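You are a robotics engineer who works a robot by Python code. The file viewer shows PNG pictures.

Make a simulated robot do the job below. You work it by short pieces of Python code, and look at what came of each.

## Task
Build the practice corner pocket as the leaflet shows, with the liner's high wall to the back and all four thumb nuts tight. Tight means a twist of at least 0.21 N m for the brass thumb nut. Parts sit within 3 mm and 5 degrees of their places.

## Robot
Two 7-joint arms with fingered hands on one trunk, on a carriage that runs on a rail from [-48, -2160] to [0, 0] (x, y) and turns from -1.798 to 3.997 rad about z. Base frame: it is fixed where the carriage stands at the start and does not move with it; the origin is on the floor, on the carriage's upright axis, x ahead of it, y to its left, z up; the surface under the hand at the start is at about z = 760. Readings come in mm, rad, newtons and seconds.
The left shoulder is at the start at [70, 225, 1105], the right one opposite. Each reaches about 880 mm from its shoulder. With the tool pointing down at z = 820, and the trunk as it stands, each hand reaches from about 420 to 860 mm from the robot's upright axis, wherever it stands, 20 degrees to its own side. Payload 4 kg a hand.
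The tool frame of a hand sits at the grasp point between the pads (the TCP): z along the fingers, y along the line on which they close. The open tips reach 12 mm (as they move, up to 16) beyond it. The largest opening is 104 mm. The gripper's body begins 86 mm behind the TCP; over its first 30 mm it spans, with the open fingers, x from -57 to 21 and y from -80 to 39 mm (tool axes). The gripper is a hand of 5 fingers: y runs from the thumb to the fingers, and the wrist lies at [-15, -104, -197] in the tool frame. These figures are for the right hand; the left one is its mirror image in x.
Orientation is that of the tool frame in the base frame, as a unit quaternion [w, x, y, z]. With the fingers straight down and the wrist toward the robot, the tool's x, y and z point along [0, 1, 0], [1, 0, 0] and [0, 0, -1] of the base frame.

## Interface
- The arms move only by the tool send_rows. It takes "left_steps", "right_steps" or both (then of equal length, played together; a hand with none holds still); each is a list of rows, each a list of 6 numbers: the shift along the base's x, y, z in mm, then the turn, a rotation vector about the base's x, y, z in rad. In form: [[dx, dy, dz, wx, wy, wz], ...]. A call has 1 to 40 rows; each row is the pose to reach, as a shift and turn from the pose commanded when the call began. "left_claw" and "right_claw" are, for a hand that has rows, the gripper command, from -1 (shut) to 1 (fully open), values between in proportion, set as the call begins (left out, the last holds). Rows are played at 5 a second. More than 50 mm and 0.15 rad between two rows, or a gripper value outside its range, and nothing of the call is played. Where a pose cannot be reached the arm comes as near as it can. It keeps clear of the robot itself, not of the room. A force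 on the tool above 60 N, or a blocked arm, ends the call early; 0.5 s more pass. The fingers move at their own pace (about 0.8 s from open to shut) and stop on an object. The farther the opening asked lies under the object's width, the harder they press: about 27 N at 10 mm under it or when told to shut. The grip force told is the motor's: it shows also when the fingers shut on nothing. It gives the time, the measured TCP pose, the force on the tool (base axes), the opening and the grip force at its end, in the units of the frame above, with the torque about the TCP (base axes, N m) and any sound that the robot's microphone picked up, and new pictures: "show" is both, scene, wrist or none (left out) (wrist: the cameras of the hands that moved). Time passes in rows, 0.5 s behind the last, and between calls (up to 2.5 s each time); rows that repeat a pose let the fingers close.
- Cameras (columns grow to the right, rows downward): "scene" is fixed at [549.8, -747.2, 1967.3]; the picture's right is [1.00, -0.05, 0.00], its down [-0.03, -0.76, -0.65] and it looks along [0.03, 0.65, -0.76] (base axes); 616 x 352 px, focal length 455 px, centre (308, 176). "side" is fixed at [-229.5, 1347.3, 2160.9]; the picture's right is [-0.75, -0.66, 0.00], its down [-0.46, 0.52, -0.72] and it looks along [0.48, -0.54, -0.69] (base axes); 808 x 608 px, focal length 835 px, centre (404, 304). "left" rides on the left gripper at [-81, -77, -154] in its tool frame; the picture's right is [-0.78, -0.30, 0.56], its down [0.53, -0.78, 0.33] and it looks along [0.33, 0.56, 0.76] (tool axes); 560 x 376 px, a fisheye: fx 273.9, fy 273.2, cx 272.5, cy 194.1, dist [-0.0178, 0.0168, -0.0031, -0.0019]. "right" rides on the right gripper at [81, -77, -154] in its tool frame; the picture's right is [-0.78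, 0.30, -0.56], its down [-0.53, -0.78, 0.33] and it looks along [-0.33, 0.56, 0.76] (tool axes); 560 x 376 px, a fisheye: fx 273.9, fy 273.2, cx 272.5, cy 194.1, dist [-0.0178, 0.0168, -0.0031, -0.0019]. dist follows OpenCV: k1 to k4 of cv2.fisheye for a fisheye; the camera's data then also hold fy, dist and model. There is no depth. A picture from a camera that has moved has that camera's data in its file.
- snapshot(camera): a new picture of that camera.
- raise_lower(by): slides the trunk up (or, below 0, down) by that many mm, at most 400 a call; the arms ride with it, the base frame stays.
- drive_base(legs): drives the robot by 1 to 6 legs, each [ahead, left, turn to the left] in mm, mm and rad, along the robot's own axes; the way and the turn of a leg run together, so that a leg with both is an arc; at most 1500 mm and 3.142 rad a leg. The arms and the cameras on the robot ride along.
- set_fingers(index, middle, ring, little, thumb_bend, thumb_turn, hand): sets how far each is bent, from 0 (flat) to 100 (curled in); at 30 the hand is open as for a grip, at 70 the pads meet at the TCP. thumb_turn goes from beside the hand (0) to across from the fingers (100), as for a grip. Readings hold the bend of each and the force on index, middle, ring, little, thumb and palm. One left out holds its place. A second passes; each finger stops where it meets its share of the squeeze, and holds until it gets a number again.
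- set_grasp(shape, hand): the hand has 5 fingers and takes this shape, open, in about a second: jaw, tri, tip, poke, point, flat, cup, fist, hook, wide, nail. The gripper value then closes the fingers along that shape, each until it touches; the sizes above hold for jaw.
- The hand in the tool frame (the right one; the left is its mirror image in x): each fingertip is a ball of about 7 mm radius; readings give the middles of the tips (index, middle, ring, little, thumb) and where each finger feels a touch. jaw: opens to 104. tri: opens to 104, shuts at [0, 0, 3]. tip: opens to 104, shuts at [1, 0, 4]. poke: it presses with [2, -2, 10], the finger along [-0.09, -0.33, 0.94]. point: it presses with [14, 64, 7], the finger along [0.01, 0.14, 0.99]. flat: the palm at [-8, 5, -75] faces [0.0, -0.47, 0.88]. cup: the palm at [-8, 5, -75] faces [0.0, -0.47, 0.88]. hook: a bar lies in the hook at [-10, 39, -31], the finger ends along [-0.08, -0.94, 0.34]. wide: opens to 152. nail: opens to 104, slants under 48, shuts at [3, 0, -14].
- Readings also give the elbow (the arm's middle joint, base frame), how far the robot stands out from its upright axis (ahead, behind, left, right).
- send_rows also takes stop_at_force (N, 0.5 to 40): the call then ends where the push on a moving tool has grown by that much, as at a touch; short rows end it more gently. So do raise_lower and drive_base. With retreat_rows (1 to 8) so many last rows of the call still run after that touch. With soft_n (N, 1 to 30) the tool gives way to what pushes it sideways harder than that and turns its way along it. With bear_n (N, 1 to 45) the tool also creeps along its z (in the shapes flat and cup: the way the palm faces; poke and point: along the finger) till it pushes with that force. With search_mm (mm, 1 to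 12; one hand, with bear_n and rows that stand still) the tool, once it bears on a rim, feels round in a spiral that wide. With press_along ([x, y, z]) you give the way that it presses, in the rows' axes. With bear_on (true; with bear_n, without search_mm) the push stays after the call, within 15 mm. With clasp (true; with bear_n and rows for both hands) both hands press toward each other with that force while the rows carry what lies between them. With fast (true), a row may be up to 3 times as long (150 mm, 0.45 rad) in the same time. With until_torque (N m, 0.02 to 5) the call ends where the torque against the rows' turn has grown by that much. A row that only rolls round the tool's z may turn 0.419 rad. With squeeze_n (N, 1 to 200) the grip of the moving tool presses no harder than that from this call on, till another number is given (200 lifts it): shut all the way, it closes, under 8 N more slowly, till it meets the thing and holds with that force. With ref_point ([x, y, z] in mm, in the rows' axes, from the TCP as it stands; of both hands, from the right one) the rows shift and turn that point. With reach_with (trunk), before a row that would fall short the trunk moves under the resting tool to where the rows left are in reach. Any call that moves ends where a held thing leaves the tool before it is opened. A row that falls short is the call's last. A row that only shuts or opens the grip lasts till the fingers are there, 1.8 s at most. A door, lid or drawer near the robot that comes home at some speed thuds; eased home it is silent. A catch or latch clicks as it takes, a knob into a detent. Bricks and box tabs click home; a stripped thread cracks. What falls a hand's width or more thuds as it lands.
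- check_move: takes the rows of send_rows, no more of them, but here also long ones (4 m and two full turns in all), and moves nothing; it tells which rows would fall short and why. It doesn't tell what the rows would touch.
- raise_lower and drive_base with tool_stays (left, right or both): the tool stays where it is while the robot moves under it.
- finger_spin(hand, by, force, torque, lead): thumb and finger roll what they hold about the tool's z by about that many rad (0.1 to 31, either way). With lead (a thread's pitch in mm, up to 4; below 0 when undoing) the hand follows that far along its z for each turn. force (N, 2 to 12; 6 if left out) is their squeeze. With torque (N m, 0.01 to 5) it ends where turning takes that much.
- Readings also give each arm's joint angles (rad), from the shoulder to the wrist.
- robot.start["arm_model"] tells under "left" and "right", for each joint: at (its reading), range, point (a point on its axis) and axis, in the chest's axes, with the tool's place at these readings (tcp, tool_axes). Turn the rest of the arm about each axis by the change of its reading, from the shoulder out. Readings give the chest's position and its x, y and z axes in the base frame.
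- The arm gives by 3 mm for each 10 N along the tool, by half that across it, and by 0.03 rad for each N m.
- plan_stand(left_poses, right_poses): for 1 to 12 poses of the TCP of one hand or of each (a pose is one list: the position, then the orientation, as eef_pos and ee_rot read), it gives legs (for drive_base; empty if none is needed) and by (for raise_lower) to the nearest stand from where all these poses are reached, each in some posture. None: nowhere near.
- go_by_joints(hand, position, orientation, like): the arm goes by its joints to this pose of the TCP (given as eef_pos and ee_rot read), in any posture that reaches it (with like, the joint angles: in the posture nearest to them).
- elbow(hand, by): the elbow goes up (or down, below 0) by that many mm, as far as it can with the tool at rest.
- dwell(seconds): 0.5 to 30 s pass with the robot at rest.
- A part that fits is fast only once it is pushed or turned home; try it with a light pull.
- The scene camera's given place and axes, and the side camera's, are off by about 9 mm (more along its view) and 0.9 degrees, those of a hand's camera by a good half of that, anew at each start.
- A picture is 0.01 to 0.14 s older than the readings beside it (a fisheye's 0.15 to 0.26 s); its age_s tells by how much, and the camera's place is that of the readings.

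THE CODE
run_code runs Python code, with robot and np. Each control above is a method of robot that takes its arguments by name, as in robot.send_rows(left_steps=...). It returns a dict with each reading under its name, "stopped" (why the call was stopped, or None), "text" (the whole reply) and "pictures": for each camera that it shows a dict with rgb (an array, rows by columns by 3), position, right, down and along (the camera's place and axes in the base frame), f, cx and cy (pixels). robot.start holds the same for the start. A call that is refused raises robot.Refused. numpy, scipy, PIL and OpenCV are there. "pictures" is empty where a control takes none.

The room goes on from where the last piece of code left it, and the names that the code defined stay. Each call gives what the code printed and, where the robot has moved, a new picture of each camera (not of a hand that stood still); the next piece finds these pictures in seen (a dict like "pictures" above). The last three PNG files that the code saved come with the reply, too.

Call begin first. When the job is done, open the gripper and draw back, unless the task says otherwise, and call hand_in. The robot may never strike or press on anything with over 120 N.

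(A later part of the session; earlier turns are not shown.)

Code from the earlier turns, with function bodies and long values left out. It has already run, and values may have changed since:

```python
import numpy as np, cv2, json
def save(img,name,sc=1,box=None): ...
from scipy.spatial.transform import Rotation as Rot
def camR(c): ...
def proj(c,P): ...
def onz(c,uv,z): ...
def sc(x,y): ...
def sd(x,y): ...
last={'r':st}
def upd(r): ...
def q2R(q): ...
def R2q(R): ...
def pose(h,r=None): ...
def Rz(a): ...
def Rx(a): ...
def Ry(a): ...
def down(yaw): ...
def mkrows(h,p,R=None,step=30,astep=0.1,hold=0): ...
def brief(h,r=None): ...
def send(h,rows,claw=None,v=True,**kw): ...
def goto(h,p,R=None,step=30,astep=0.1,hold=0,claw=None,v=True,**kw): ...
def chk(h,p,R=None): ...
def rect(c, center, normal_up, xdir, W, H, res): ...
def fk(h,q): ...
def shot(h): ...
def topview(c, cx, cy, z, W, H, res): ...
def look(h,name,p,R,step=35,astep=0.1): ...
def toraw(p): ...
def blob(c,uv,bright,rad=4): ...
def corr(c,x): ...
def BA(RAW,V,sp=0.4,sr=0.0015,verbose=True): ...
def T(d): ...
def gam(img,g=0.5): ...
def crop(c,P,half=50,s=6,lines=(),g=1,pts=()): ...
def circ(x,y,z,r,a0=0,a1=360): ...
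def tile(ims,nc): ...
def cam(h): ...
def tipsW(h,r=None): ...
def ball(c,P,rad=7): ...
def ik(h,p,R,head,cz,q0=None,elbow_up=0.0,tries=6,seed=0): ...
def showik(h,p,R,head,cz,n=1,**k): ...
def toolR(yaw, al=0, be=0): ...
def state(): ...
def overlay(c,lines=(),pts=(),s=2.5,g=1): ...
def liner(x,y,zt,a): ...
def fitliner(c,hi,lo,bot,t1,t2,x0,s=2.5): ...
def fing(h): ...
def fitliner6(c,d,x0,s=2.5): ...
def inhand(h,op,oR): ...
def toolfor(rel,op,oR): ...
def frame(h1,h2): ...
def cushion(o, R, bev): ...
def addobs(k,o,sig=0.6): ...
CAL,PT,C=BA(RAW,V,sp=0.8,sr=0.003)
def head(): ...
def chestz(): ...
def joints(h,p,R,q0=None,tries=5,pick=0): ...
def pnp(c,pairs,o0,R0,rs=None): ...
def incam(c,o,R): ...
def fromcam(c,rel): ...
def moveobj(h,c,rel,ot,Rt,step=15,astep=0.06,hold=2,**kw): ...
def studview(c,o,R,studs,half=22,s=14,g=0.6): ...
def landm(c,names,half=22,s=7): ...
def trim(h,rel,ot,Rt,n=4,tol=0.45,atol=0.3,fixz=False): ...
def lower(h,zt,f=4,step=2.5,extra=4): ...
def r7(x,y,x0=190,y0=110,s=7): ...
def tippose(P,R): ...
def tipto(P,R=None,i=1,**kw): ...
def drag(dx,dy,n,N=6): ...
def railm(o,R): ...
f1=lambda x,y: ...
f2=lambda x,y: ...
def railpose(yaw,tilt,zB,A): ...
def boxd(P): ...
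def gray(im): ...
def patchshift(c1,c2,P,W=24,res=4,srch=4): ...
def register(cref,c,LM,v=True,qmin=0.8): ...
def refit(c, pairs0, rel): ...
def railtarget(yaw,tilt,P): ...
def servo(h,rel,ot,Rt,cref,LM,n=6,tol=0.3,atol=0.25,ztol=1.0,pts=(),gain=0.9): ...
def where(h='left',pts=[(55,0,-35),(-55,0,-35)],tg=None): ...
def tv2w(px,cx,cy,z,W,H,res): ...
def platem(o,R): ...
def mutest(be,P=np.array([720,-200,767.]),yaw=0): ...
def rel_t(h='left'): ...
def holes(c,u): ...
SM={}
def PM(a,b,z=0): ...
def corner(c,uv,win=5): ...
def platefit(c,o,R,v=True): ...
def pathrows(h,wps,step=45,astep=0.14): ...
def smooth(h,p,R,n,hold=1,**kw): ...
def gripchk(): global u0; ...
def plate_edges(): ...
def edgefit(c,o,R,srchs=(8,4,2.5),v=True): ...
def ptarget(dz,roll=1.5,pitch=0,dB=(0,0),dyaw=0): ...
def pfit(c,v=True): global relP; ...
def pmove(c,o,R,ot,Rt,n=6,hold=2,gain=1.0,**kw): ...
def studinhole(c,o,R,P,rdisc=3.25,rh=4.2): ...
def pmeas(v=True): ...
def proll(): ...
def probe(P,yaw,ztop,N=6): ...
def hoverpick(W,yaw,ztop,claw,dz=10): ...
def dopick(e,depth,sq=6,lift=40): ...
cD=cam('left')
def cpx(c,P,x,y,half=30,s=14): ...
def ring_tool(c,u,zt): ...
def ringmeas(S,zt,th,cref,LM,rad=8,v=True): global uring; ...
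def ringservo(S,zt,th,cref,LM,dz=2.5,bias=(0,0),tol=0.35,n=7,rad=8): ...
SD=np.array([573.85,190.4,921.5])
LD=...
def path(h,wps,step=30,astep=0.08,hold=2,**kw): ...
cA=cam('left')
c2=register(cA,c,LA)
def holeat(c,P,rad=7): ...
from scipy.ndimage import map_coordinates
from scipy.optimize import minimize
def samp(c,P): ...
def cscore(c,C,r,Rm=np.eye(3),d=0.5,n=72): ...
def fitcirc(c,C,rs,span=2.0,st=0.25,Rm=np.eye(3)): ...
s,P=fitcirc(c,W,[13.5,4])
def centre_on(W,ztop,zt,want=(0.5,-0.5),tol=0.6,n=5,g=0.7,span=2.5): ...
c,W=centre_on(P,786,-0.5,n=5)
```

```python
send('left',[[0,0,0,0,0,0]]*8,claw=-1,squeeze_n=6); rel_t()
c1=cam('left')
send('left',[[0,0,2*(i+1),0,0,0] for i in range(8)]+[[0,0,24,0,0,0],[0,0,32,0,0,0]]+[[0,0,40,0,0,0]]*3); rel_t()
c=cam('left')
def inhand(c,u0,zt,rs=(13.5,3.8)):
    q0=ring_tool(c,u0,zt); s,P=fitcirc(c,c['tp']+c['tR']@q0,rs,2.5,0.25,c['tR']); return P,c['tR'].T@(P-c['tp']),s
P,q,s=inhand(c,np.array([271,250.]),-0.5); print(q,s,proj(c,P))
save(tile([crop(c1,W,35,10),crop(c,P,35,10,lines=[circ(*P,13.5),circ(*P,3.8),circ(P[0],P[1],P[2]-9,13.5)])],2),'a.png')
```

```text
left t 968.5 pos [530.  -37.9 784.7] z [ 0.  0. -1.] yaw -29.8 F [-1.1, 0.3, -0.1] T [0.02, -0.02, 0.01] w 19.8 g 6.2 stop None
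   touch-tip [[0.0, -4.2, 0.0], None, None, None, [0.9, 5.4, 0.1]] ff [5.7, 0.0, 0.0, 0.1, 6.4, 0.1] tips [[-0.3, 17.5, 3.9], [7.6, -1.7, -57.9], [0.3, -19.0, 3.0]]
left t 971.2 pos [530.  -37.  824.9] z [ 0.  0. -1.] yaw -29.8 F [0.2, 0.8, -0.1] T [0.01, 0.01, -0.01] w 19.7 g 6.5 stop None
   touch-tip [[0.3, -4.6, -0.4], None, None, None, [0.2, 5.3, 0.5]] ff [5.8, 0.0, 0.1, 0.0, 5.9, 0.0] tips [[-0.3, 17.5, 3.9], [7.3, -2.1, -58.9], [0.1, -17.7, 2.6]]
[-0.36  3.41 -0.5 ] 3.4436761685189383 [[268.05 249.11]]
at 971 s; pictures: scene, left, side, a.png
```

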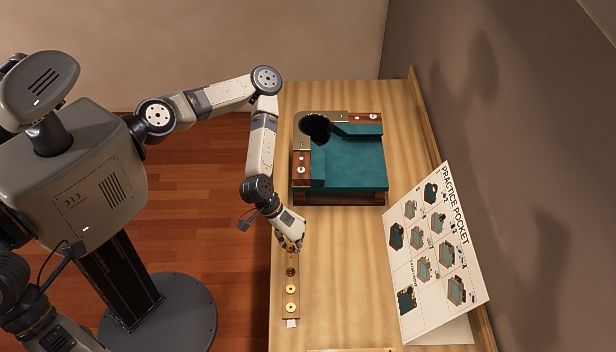

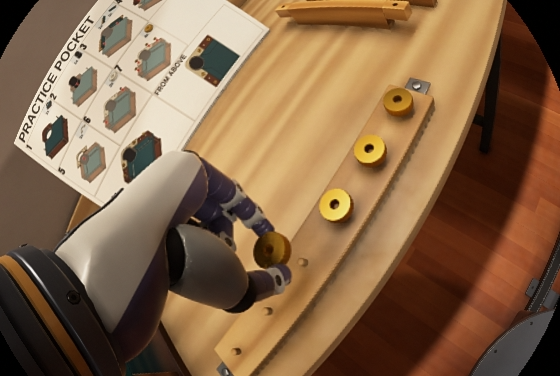

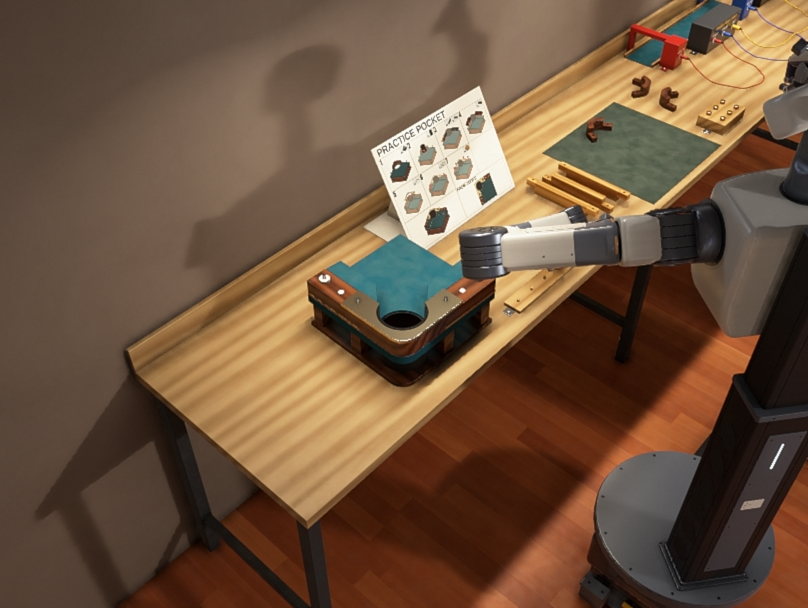

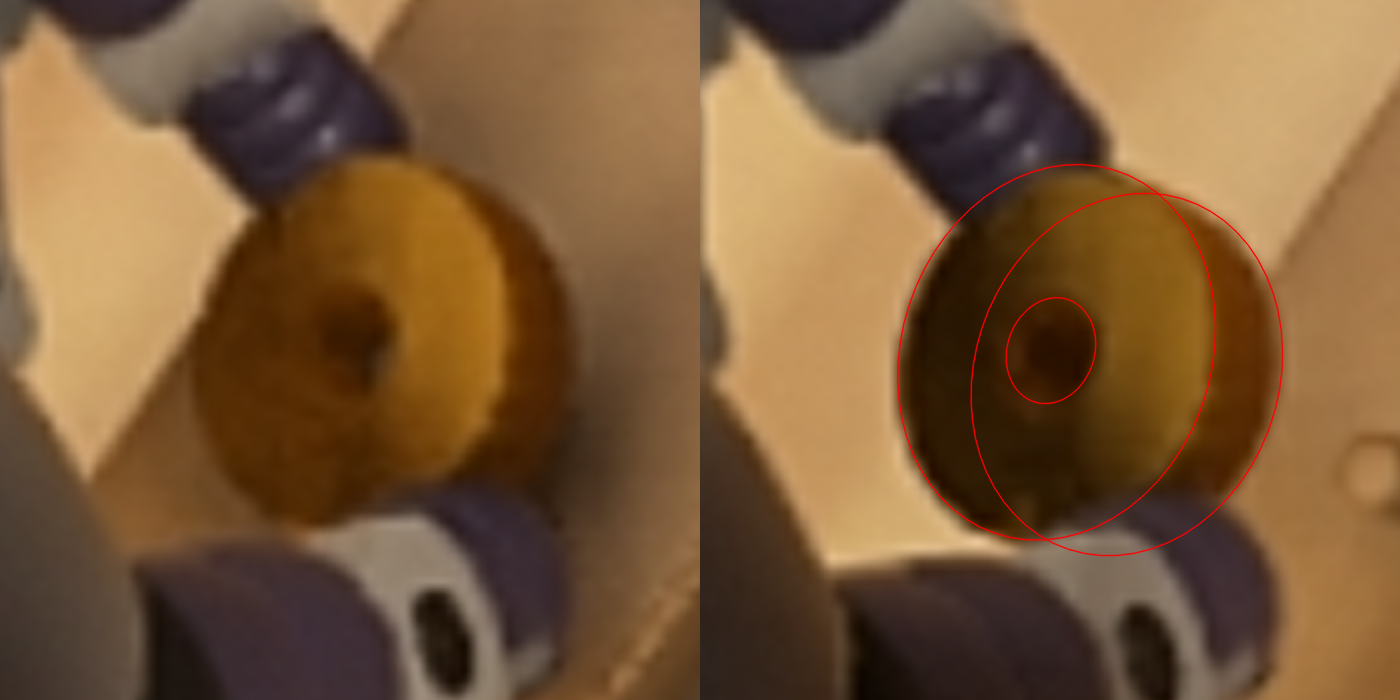

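```python
print(CAL)
for cc in(cA,cD,c1,c,c2):
    print(np.round(cc['tR'].T@(cc['position']-cc['tp']),2), np.round(Rot.from_matrix(cc['tR'].T@camR(cc).T).as_rotvec()*1000,1))
c0=robot.snapshot(camera='left')['pictures']['left']; print({k:v for k,v in c0.items() if k!='rgb'})
```

```text
{'left': array([ 1.96, -2.96, -1.72, -0.01,  0.  ,  0.01]), 'right': array([-0.,  0.,  0., -0.,  0.,  0.])}
[ -85.47  -77.13 -155.84] [ -665.5  -686.4 -2512.5]
[ -86.18  -74.95 -156.68] [ -670.9  -687.7 -2514. ]
[ -84.68  -74.96 -156.87] [ -671.1  -684.1 -2512.9]
[ -85.67  -73.47 -154.97] [ -671.1  -684.8 -2511. ]
[ -85.22  -77.45 -155.38] [ -668.6  -685.4 -2512.1]
{'position': array([424.7, -71.6, 978.5]), 'right': array([-0.64, -0.52, -0.56]), 'down': array([-0.41,  0.85, -0.33]), 'along': array([ 0.65,  0.01, -0.76]), 'f': 273.9, 'cx': 272.5, 'cy': 194.1, 'fy': 273.2, 'dist': array([-0.02,  0.02, -0.  , -0.  ]), 'model': 'fisheye', 'age_s': 0.218}
at 971 s; pictures: none, as the robot has not moved
```

```python
_cs=[cA,cD,c1,c,c2]
RT=Rot.from_matrix([cc['tR'].T@camR(cc).T for cc in _cs]).mean().as_matrix().T   # rows: right, down, along in tool
PT=np.array([-81,-77,-154.])+RT.T@CAL['left'][:3]; print(PT)
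def camT(c):
    d=dict(c); d['position']=PT; d['right'],d['down'],d['along']=RT; return d
def nut_in(c,q0,span=2.5):
    return fitcirc(camT(c),np.array(q0,float),(13.3,3.8),span,0.2)
s,qn=nut_in(c,[0.5,0.5,-0.5]); print(qn,s)
R=toolR(10); hp=np.array(SD)+26*R[:,0]-R@(qn+[0,0,14])
path('left',[([545,-20,880],toolR(-25)),([590,60,975],toolR(-8)),([hp[0],hp[1],975],R)],step=22); rel_t()
path('left',[([hp[0],hp[1],hp[2]+7],R)],step=8,hold=6); rel_t()
cD2=cam('left'); s,qn=nut_in(cD2,qn); print(qn,s)
save(overlay(cD2,pts=[SD]+[p for p,_ in LD]),'a.png'); save(crop(cD2,SD,30,14,lines=[circ(*SD,3.25),circ(SD[0],SD[1],910,12)]),'b.png')
```

```text
[ -84.67  -76.23 -155.24]
[ 0.4  0.6 -0.5] 3.465761268648218
left t 975.5 pos [569.5 215.7 974.1] z [ 0. -0. -1.] yaw 9.5 F [0.8, 0.3, -0.9] T [0.02, -0.01, 0.0] w 20.0 g 5.7 stop None
   touch-tip [[-0.8, -5.1, 0.4], None, None, None, [-0.2, 5.4, -0.5]] ff [6.0, 0.0, 0.1, 0.1, 6.0, 0.0] tips [[-0.9, 18.2, 4.2], [7.3, -2.1, -58.9], [0.5, -19.0, 3.8]]
left t 977.7 pos [567.7 214.2 943.2] z [-0. -0. -1.] yaw 10.1 F [0.3, -0.4, 0.2] T [-0.02, -0.01, -0.02] w 20.0 g 6.3 stop None
   touch-tip [[-0.1, -4.8, -0.6], None, None, None, [-0.2, 6.3, -0.8]] ff [6.0, 0.0, 0.0, 0.0, 6.1, 0.0] tips [[-0.9, 18.2, 4.2], [7.3, -2.1, -58.9], [0.5, -19.0, 3.8]]
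[ 0.3  0.1 -0.5] 2.721291537244328
at 978 s; pictures: scene, left, side, a.png, b.png
```

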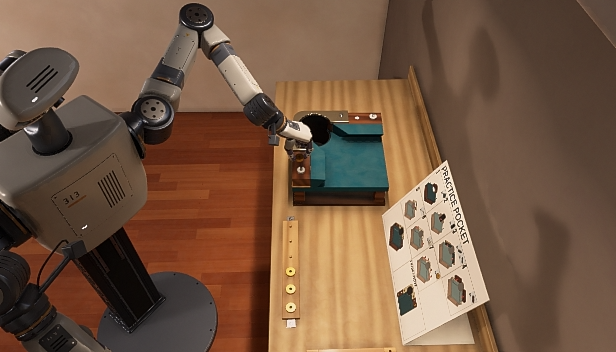

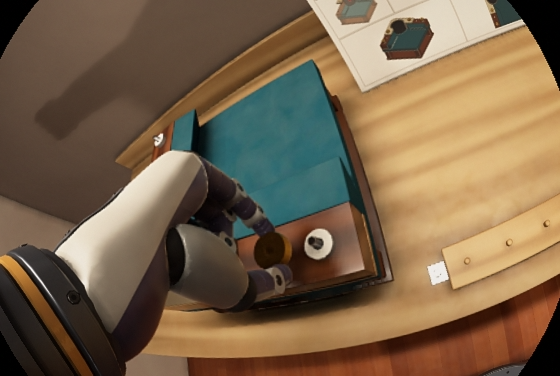

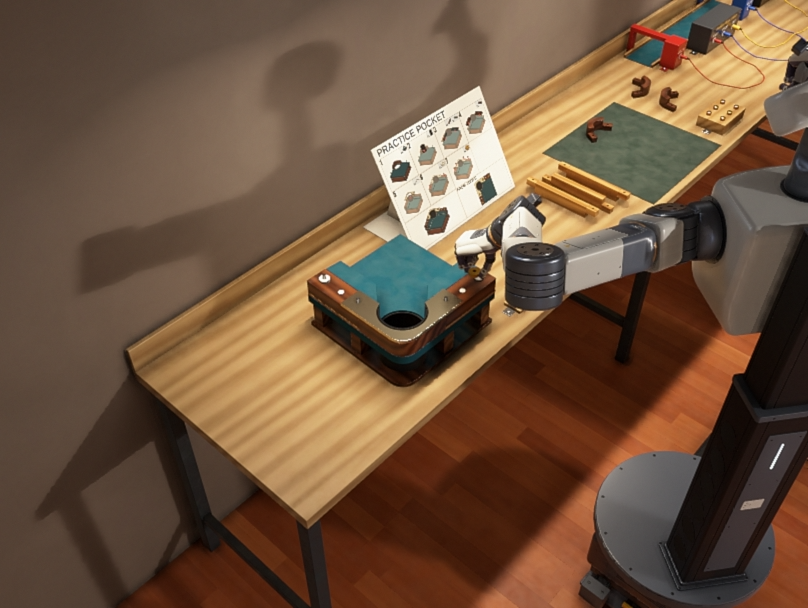

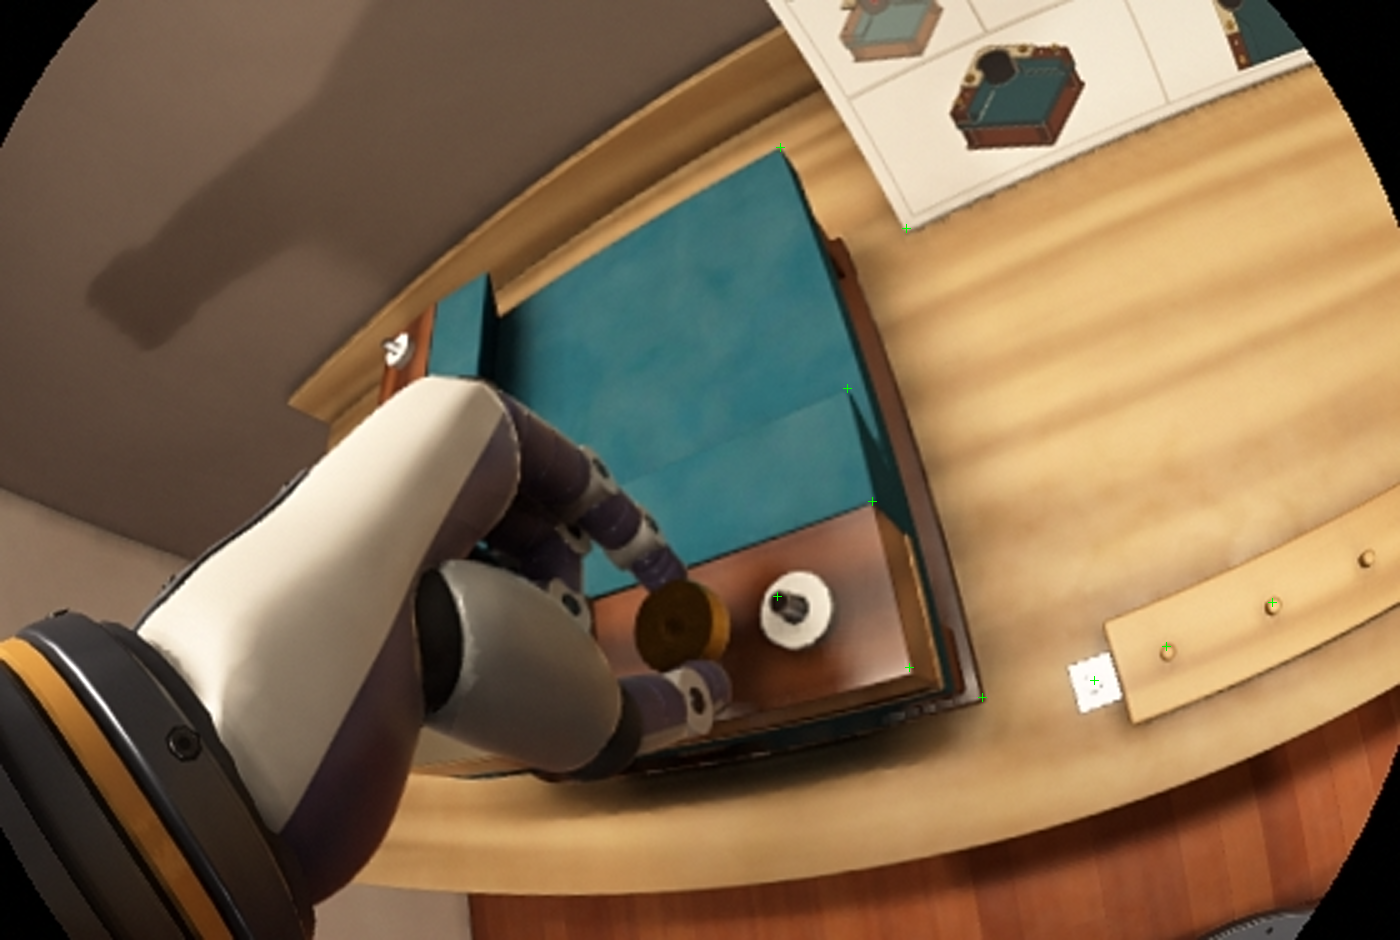

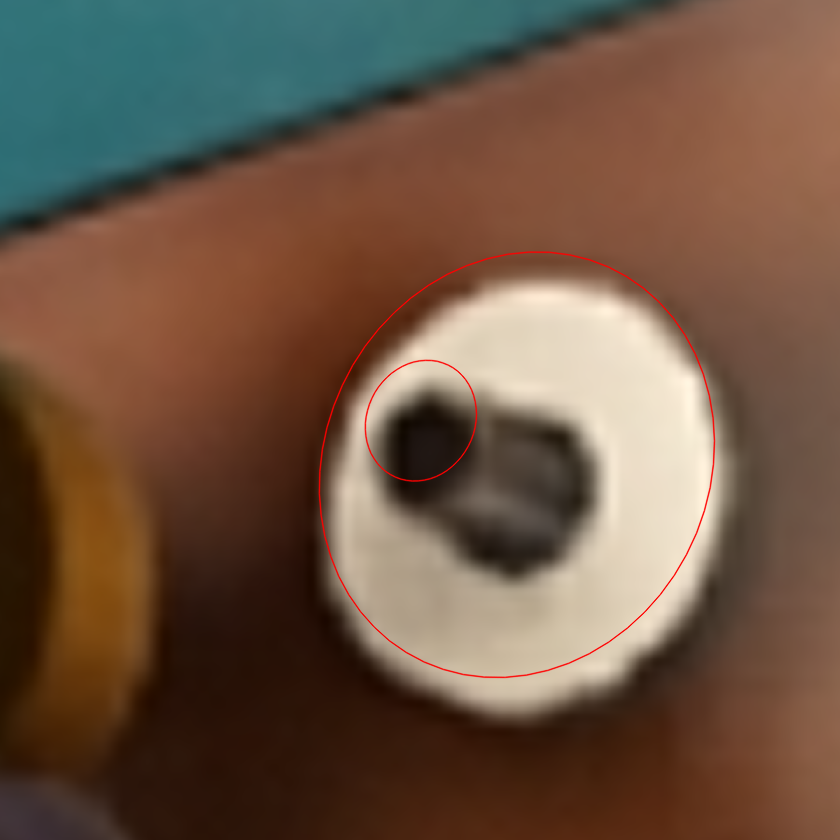

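```python
SD=np.array(SD); LD2=[l for i,l in enumerate(LD) if i!=5]
cD2=register(cD,cD2,LD2)
im1=crop(cD2,SD,25,14,lines=[circ(*SD,3.25),circ(SD[0],SD[1],910,12)])
NTH=14.0
def nutmeas(S,cref,LM,v=True):
    global qn
    c0_=cam('left'); s,qn=nut_in(c0_,qn,1.6); qc=RT@(qn+[0,0,NTH]-PT)
    c=register(cref,c0_,LM,v=False); P=c['position']+camR(c).T@qc; e=P-S
    d=(P-c['position']); e2=(c['position']+d*(S[2]-c['position'][2])/d[2]-S)[:2]
    if v: print('  off',np.round(e,2),'on ray',np.round(e2,2),'nut in tool',np.round(qn,1),'s %.2f'%s,'F',last['r']['left_force'])
    return c,e,e2
def nutservo(S,cref,LM,dz=2.0,bias=(0,0),tol=0.3,n=7):
    for k in range(n):
        c,e,e2=nutmeas(S,cref,LM); ee=e-[bias[0],bias[1],dz]
        if np.hypot(*ee[:2])<tol and abs(ee[2])<1.2: break
        if k<n-1:
            g=1.0 if np.linalg.norm(ee)>4 else 0.7; m=int(np.linalg.norm(ee)//6)+1
            if np.hypot(*ee[:2])>4: ee[2]=min(ee[2],max(0,ee[2]-2))
            send('left',[list(np.r_[-g*ee*(i+1)/m,0,0,0]) for i in range(m)]+[list(np.r_[-g*ee,0,0,0])]*3,v=False)
    return c,e
def nutpic(c,g=0.6,half=32,s=11):
    t=camT(c); return crop(t,qn+[0,0,6],half,s,lines=[circ(*qn,13.3),circ(*qn,3.8),circ(qn[0],qn[1],qn[2]+9,13.3)],g=g)
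c,e=nutservo(SD,cD2,LD2,dz=2.5); brief('left')
save(tile([im1,nutpic(c)],2),'b.png')
```

```text
lm [600. 159. 902.] [-1.78 -0.17] 1.0
   lm [545. 162. 902.] [-1.57 -0.13] 0.99
   lm [643. 155. 902.] [-1.58 -0.03] 0.98
   lm [846. 147. 860.] [-1.5 -0.1] 0.84
   lm [835. 105. 761.] [-2.67  0.1 ] 0.99
   lm [534. 109. 763.] [-1.47  0.  ] 0.96
   lm [532.  19. 779.] [-1.5   0.18] 0.98
   lm [544. 162. 770.] [-1.57 -0.13] 0.98
   reg [-0.44 -1.27  0.44] [-0.45  0.05  0.15] rms px 0.12 8
  off [-4.22 24.01  7.98] on ray [-1.4  28.64] nut in tool [ 0.5  0.1 -0.5] s 2.76 F [0.3, -0.4, 0.2]
  off [1.47 0.89 5.29] on ray [3.31 3.95] nut in tool [ 0.3  0.1 -0.5] s 2.81 F [0.6, 0.8, -1.2]
  off [-0.64 -0.13  2.95] on ray [0.38 1.58] nut in tool [ 0.3  0.1 -0.5] s 2.79 F [0.0, 0.1, -0.8]
  off [-0.72  1.15  2.57] on ray [0.18 2.64] nut in tool [ 0.5 -0.1 -0.5] s 2.72 F [-0.2, 0.3, 0.5]
  off [-0.6   0.06  2.41] on ray [0.24 1.45] nut in tool [ 0.3  0.1 -0.5] s 2.78 F [-0.7, -0.4, -1.1]
  off [0.58 0.   3.11] on ray [1.66 1.8 ] nut in tool [ 0.3  0.1 -0.5] s 2.86 F [-0.2, -0.5, -0.2]
  off [-0.59 -0.12  2.01] on ray [0.11 1.04] nut in tool [ 0.3  0.1 -0.5] s 2.85 F [-0.8, -0.4, -0.8]
left t 983.9 pos [571.9 190.9 936.8] z [-0.01  0.   -1.  ] yaw 10.4 F [-0.8, -0.4, -0.8] T [0.01, 0.0, 0.0] w 20.0 g 5.6 stop None
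at 984 s; pictures: scene, left, side, b.png
```

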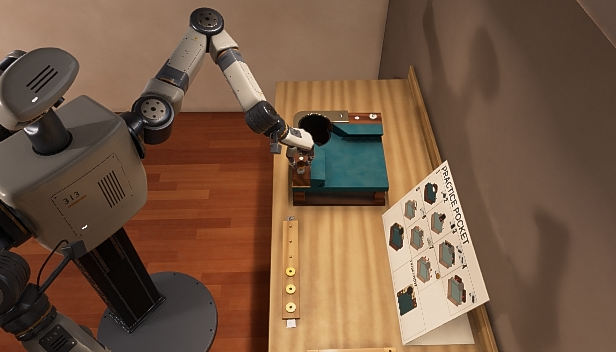

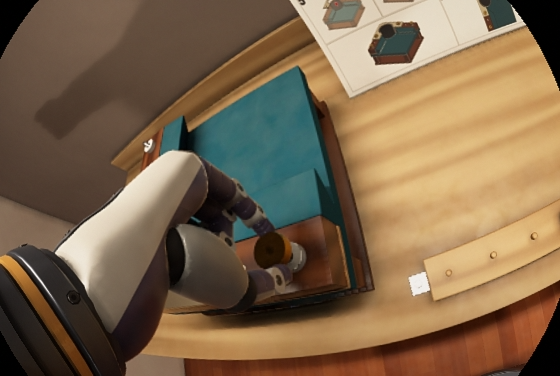

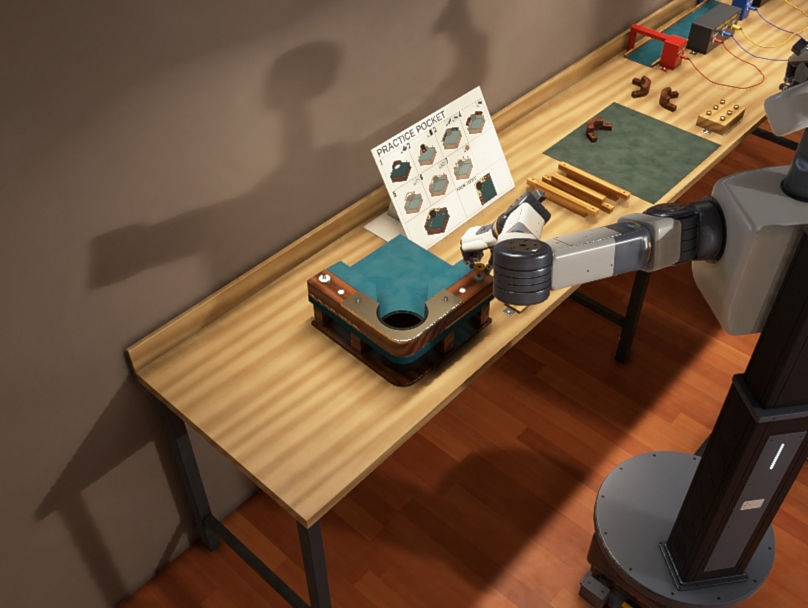

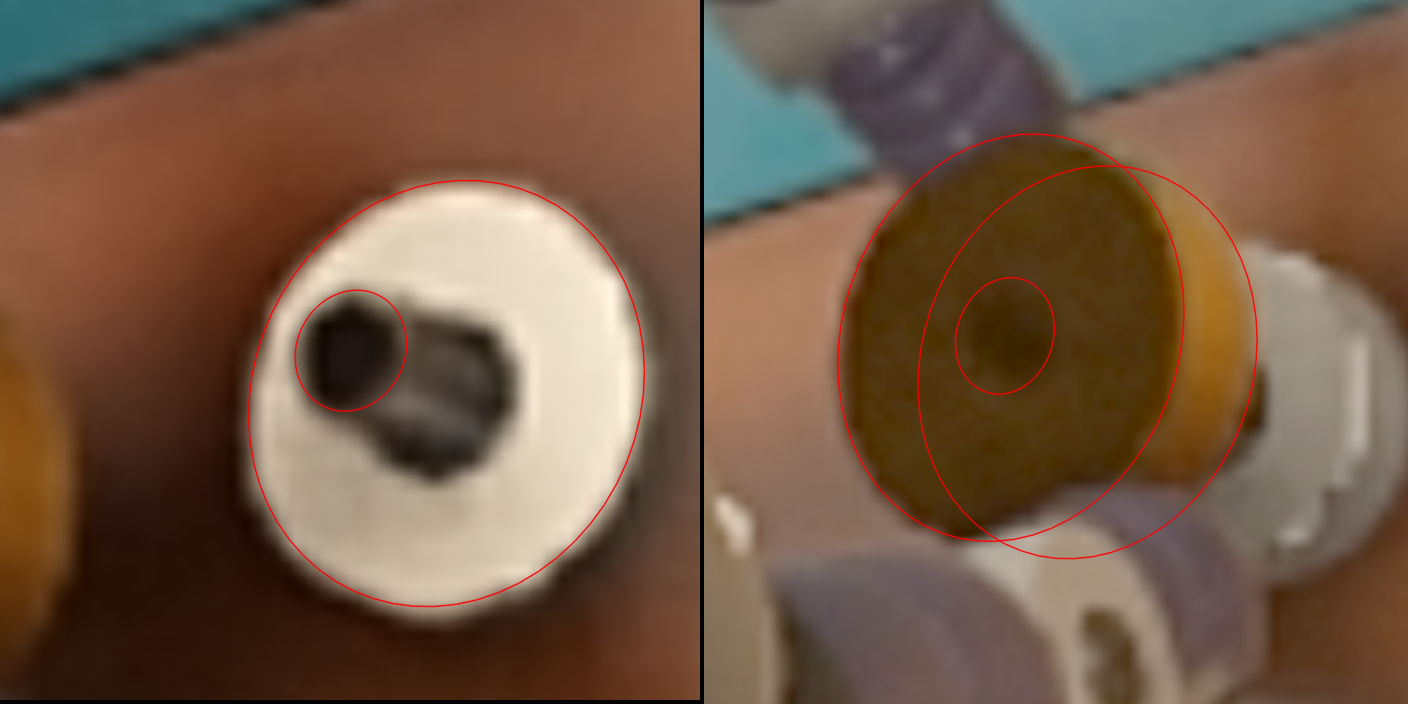

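```python
send('left',[[0.35,0.1,-0.6*(i+1),0,0,0] for i in range(12)]+[[0.35,0.1,-7.2,0,0,0]]*2,stop_at_force=2.0); rel_t()
c,e,e2=nutmeas(SD,cD2,LD2); save(nutpic(c),'b.png')
```

```text
left t 986.9 pos [572.  189.8 930.2] z [-0.01  0.   -1.  ] yaw 10.4 F [0.5, 1.2, -0.1] T [-0.01, -0.03, -0.01] w 20.0 g 6.0 stop None
   touch-tip [[-0.2, -4.9, -0.5], None, None, None, [-0.5, 5.9, -1.0]] ff [6.2, 0.1, 0.0, 0.0, 5.9, 0.1] tips [[-0.9, 18.2, 4.2], [7.3, -2.1, -58.9], [0.5, -19.0, 3.8]]
  off [ 0.37  0.06 -3.77] on ray [-0.96 -2.13] nut in tool [ 0.9  0.5 -0.5] s 2.52 F [0.5, 1.2, -0.1]
at 987 s; pictures: scene, left, side, b.png
```

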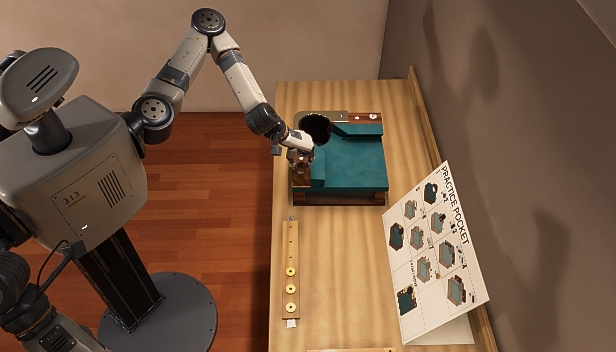

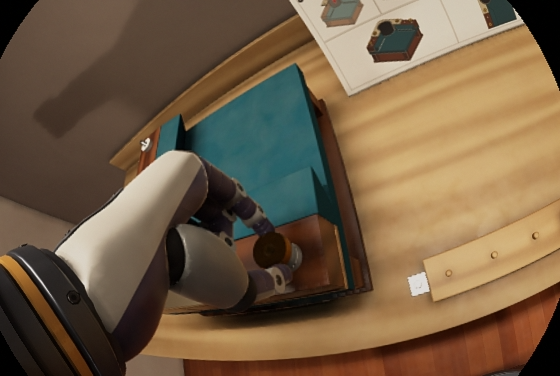

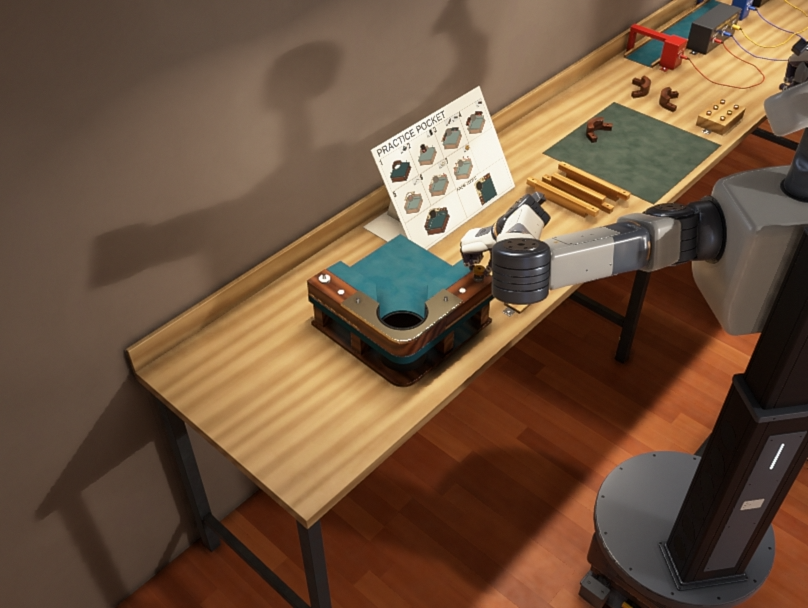

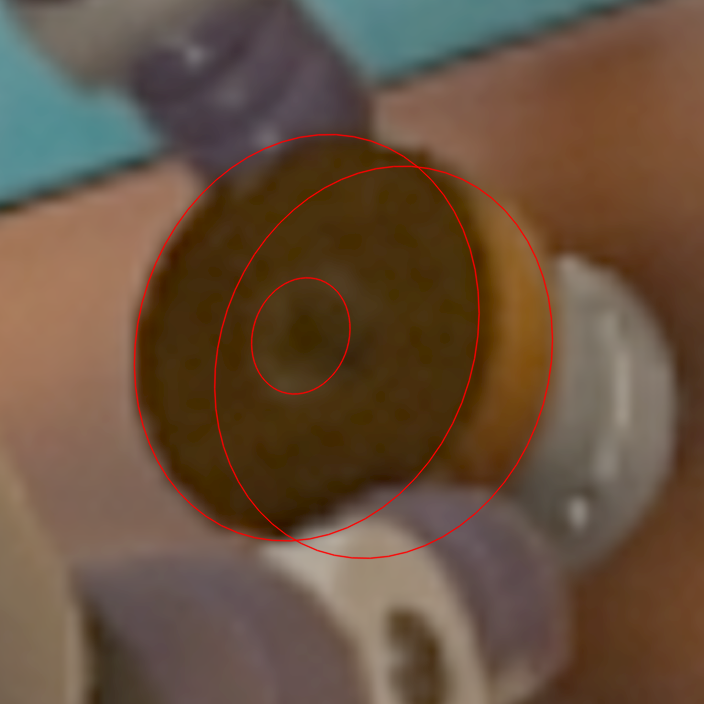

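```python
def nutfit(c,q0,t0=0,R=13.1,H=9.0,v=False):
    t=camT(c); a=np.linspace(0,2*np.pi,90,endpoint=False); E=np.c_[np.cos(a),np.sin(a),0*a]
    vd=np.array([-85,-76.]); vd/=np.linalg.norm(vd); near=(E[:,:2]@vd>0.15)&(E[:,1]>-0.55)
    top=np.abs(E[:,1])<0.8
    def sc(x):
        Rm=Ry(x[2]); C=np.array([x[0],x[1],q0[2]]); e=E@Rm.T; n=Rm[:,2]
        f=lambda C,r,m:np.sqrt(np.linalg.norm(samp(t,C+e[m]*(r+0.45))-samp(t,C+e[m]*(r-0.45)),axis=1)).sum()
        return -(f(C,R,top)+f(C+H*n,R,near)+0.3*f(C,3.8,top|True))/90
    best=min(((sc(x),x) for x in ([q0[0]+dx,q0[1]+dy,tt] for dx in np.arange(-2,2.1,0.5) for dy in np.arange(-2,2.1,0.5) for tt in np.arange(-15,16,3))),key=lambda k:k[0])
    s=minimize(sc,best[1],method='Nelder-Mead',options=dict(xatol=0.02,fatol=1e-4,initial_simplex=np.array(best[1])+np.r_[np.zeros((1,3)),np.diag([0.3,0.3,2])]))
    return np.array([s.x[0],s.x[1],q0[2]]),s.x[2],-s.fun
def nutpic2(c,q,tl,R=13.1,H=9.0,g=0.6,half=32,s=11):
    t=camT(c); Rm=Ry(tl); L=[circ(0,0,z,r)@Rm.T+q for z,r in((0,R),(0,3.8),(H,R))]
    return crop(t,np.array([0.3,0.1,5.5]),half,s,lines=L,g=g)
print(Ry(10))
for H in(8,8.5,9,9.5):
  for R_ in(13,13.25,13.5):
    print(H,R_,nutfit(cD2,qn,R=R_,H=H),nutfit(c,qn,R=R_,H=H))
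```

```text
[[ 0.98  0.    0.17]
 [ 0.    1.    0.  ]
 [-0.17  0.    0.98]]
8 13 (array([ 0.28, -0.27, -0.5 ]), np.float64(0.5704187464964484), np.float64(1.6982806900735845)) (array([ 0.13,  0.16, -0.5 ]), np.float64(8.583799219929567), np.float64(1.6194805835290962))
8 13.25 (array([ 0.34, -0.27, -0.5 ]), np.float64(-1.3424505501701285), np.float64(1.7383733598029867)) (array([ 0.28, -0.01, -0.5 ]), np.float64(6.027310305369031), np.float64(1.6283467785767636))
8 13.5 (array([ 0.38, -0.24, -0.5 ]), np.float64(-2.7113535462012726), np.float64(1.7395328766859117)) (array([ 0.31,  0.16, -0.5 ]), np.float64(3.4259356148635782), np.float64(1.627578303769564))
8.5 13 (array([ 0.29, -0.3 , -0.5 ]), np.float64(0.558859365074353), np.float64(1.726719092169296)) (array([ 0.13,  0.15, -0.5 ]), np.float64(8.629115621611344), np.float64(1.6249060714889114))
8.5 13.25 (array([ 0.35, -0.27, -0.5 ]), np.float64(-1.24622313096067), np.float64(1.7633642127995868)) (array([ 0.17,  0.16, -0.5 ]), np.float64(5.888997256380003), np.float64(1.6332970702275589))
8.5 13.5 (array([ 0.39, -0.25, -0.5 ]), np.float64(-2.7277298785789723), np.float64(1.7603289210158717)) (array([ 0.32,  0.16, -0.5 ]), np.float64(3.5312455479052876), np.float64(1.6380696763328453))
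9 13 (array([ 0.3, -0.3, -0.5]), np.float64(0.5306066213940213), np.float64(1.753175637386102)) (array([ 0.15,  0.17, -0.5 ]), np.float64(8.54977934081029), np.float64(1.6285086335170345))
9 13.25 (array([ 0.39, -0.32, -0.5 ]), np.float64(-1.2431134051900004), np.float64(1.7837905080456993)) (array([ 0.19,  0.17, -0.5 ]), np.float64(6.071398393531881), np.float64(1.6389119578889124))
9 13.5 (array([ 0.47, -0.17, -0.5 ]), np.float64(-2.219465126293793), np.float64(1.7582104220203938)) (array([ 0.33,  0.17, -0.5 ]), np.float64(3.488550378481663), np.float64(1.6422931568718506))
9.5 13 (array([ 0.34, -0.27, -0.5 ]), np.float64(0.7275466315553549), np.float64(1.7738787309343813)) (array([ 0.14,  0.22, -0.5 ]), np.float64(8.51058475562333), np.float64(1.6303497696848919))
9.5 13.25 (array([ 0.47, -0.21, -0.5 ]), np.float64(-0.6107403924194037), np.float64(1.77959399417132)) (array([ 0.2 ,  0.17, -0.5 ]), np.float64(6.072814418962373), np.float64(1.641613472087052))
9.5 13.5 (array([ 0.53, -0.12, -0.5 ]), np.float64(-2.028840594066618), np.float64(1.731083466819063)) (array([ 0.35,  0.21, -0.5 ]), np.float64(3.5258418563657914), np.float64(1.6346779768469573))
at 987 s; pictures: none, as the robot has not moved
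```

```python
def look_nut(S,cref,LM):
    global qn,tl
    c0_=cam('left'); qn,tl,s=nutfit(c0_,qn,R=13.15,H=9.3); c=register(cref,c0_,LM,v=False)
    w=lambda q:c['position']+camR(c).T@(RT@(q-PT))
    n=Ry(tl)[:,2]
    print('  top off',np.round(w(qn)-S,2),'foot off',np.round(w(qn+NTH*n)-S,2),'tilt %.1f'%tl,'q',np.round(qn,1),'s %.2f'%s,'F',last['r']['left_force'],'T',last['r']['left_ft_torque'])
    return c
c=look_nut(SD,cD2,LD2)
d=pose('left')[1]@[1.3,0,0]
send('left',[[d[0]/2,d[1]/2,0,0,0,0]]+[[d[0],d[1],0,0,0,0]]*5); rel_t()
c=look_nut(SD,cD2,LD2); save(nutpic2(c,qn,tl),'b.png')
```

```text
top off [ 0.7  -0.81 10.24] foot off [ 0.33  0.88 -3.65] tilt 6.9 q [ 0.   0.6 -0.5] s 1.66 F [0.5, 1.2, -0.1] T [-0.01, -0.03, -0.01]
left t 988.2 pos [572.5 191.  930.1] z [-0.01  0.   -1.  ] yaw 10.4 F [0.0, 0.3, -0.2] T [-0.02, -0.01, -0.04] w 20.0 g 5.1 stop None
   touch-tip [[-0.5, -5.3, 0.3], None, None, None, [-0.9, 5.8, -0.4]] ff [6.0, 0.1, 0.0, 0.1, 6.0, 0.0] tips [[-0.9, 18.2, 4.2], [7.3, -2.1, -58.9], [0.5, -19.0, 3.8]]
  top off [ 0.16  0.45 10.1 ] foot off [ 0.12  0.4  -3.9 ] tilt -0.3 q [ 0.3  0.  -0.5] s 1.74 F [0.0, 0.3, -0.2] T [-0.02, -0.01, -0.04]
at 988 s; pictures: scene, side, b.png
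```

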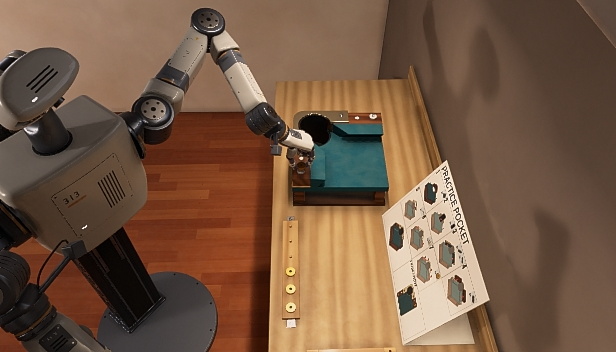

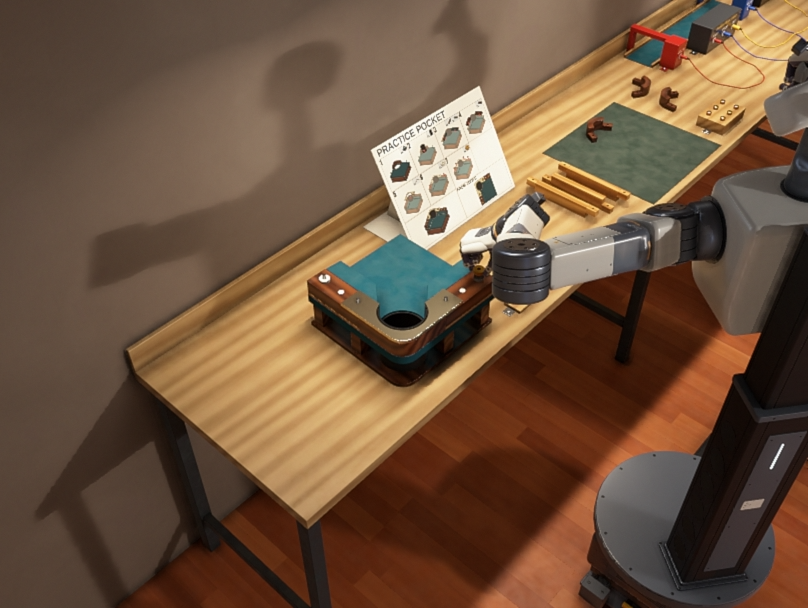

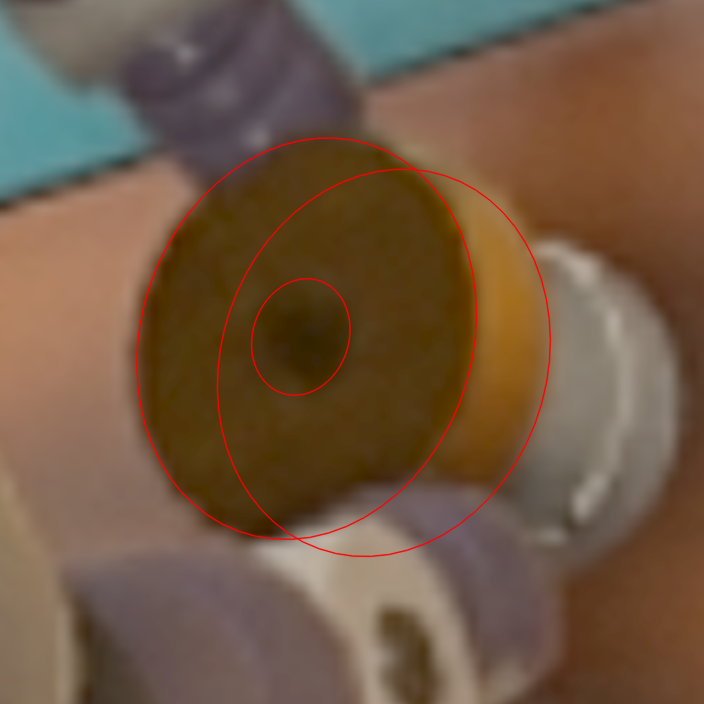

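```python
send('left',[[0,0,-0.5*(i+1),0,0,0] for i in range(12)]+[[0,0,-6,0,0,0]]*2,stop_at_force=2.5); rel_t()
c=look_nut(SD,cD2,LD2); save(nutpic2(c,qn,tl),'b.png'); print(last['r']['text'][-500:])
```

```text
left t 990.7 pos [572.9 190.4 927.7] z [-0.01  0.   -1.  ] yaw 10.4 F [0.6, 0.2, 0.4] T [0.03, -0.01, -0.01] w 19.6 g 6.3 stop stopped in row 10 (left hand): the force on the tool changed by as much as was asked; the commanded pose now lies on the row's line, as far along as the tool got
   touch-tip [[-0.2, -5.4, 0.0], None, None, None, [0.3, 5.7, -1.0]] ff [6.4, 0.0, 0.1, 0.0, 5.8, 0.0] tips [[-0.9, 18.2, 4.2], [7.3, -2.1, -58.9], [-0.3, -18.7, 3.5]]
  top off [0.25 0.95 7.02] foot off [ 0.15  1.2  -6.98] tilt 0.9 q [ 0.4  0.5 -0.5] s 1.60 F [0.6, 0.2, 0.4] T [0.03, -0.01, -0.01]
ow: [-164.3, -524.9, 1321.8]
left joints allow a turn about the tool's z of: [0.698, -1.396]
trunk travel left (down, up): [-686.0, 254.0]
robot x, y, heading: [-2.1, 0.7, -0.703]
stands out: [1589.0, 236.0, 605.0, 1935.0]
chest position: [0.9, 0.7, 1190.3]
chest axes: [[0.7655, -0.6434, 0.0], [0.6434, 0.7655, 0.0], [-0.0001, 0.0, 1.0]]
stopped in row 10 (left hand): the force on the tool changed by as much as was asked; the commanded pose now lies on the row's line, as far along as the tool got
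at 991 s; pictures: scene, side, b.png
```

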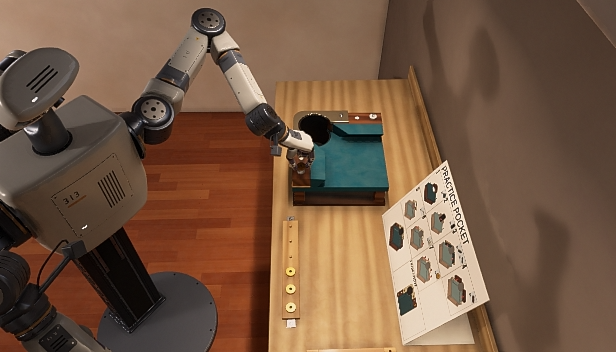

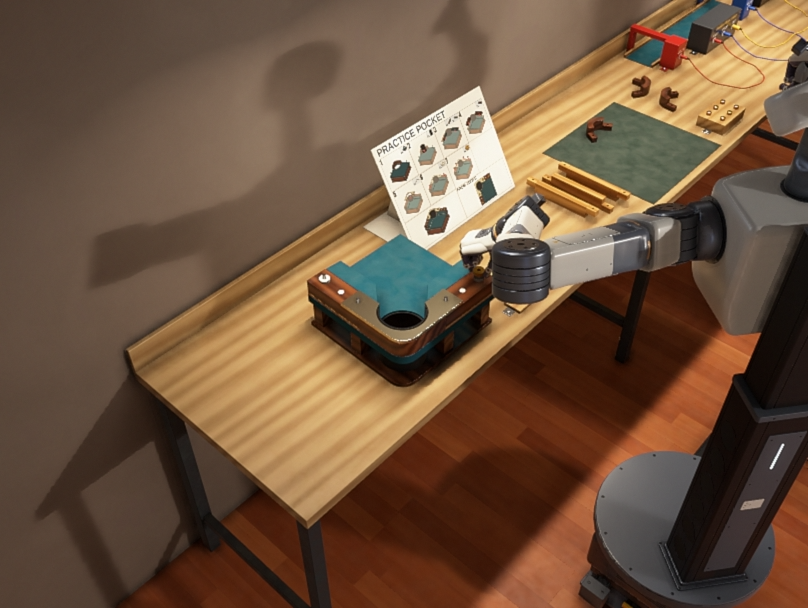

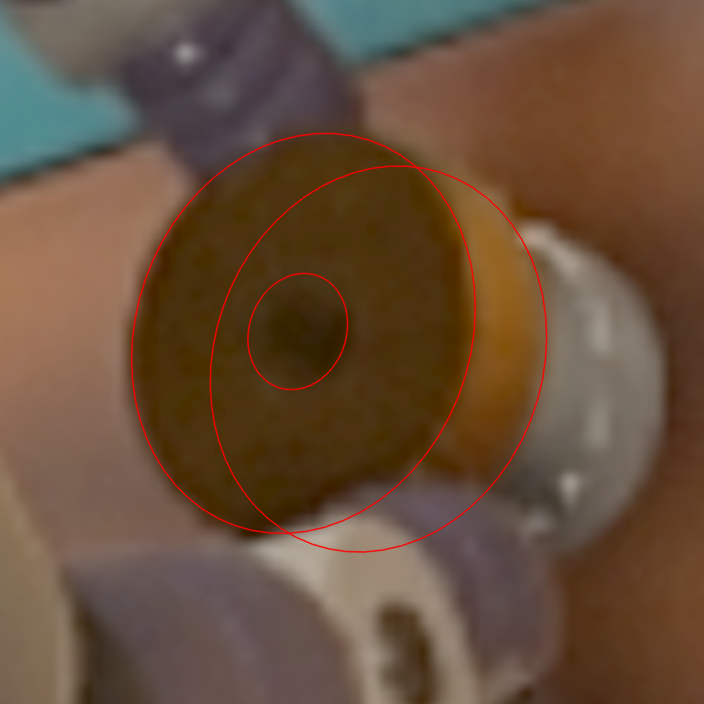

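```python
r=upd(robot.finger_spin(hand='left',by=6.3,force=6,torque=0.1,lead=1.25)); print(r['text'])
c=cam('left'); save(crop(camT(c),np.array([0.3,0.1,5.5]),45,10,g=0.6),'b.png')
```

```text
time: 1013.2
left_eef_pos: [571.0, 189.8, 926.5]
left_ee_rot: [-0.003, 0.64, 0.768, -0.001]
left_force: [0.4, 0.1, 0.8]
left_ft_torque: [0.01, -0.03, 0.0]
left_grip_width: 26.3
left_gripper_force: 0.1
left_shape: tip
left_bend: [57.0, 96.0, 98.0, 99.0, 61.0, 100.0]
left_finger forces: [0.0, 0.1, 0.0, 0.0, 0.0, 0.0]
left_fingertips: [[-1.4, 22.0, 3.8], [7.8, -1.9, -52.0], [24.5, -5.6, -60.1], [37.2, -6.5, -66.5], [-1.3, -22.1, 4.0]]
left_joint angles: [1.136, 2.005, -1.531, 2.377, 0.737, -1.103, 1.578]
left_elbow: [315.0, 442.7, 1240.6]
right_eef_pos: [221.3, -483.4, 1200.2]
right_ee_rot: [0.001, 0.906, 0.423, -0.003]
right_force: [0.8, -0.3, -0.8]
right_ft_torque: [0.01, -0.03, 0.0]
right_grip_width: 0.1
right_gripper_force: 0.0
right_shape: fist
right_bend: [100.0, 100.0, 100.0, 100.0, 85.0, 85.0]
right_finger forces: [0.1, 0.0, 0.0, 0.1, 0.0, 0.0]
right_fingertips: [[5.1, -6.3, -58.1], [-10.6, -6.8, -56.5], [-25.6, -10.2, -63.2], [-36.6, -10.0, -66.3], [19.7, 18.0, -18.6]]
right_joint angles: [2.33, 1.03, -1.765, 2.077, -1.567, 1.461, -2.107]
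right_elbow: [-164.3, -524.9, 1321.8]
trunk travel left (down, up): [-686.0, 254.0]
robot x, y, heading: [-2.1, 0.7, -0.703]
stands out: [1589.0, 236.0, 605.0, 1935.0]
chest position: [1.0, 0.7, 1190.3]
chest axes: [[0.7655, -0.6434, 0.0], [0.6434, 0.7655, 0.0], [0.0, 0.0, 1.0]]
fingers rolled: 6.248
strokes: 11
at 1013 s; pictures: scene, left, side, b.png
```

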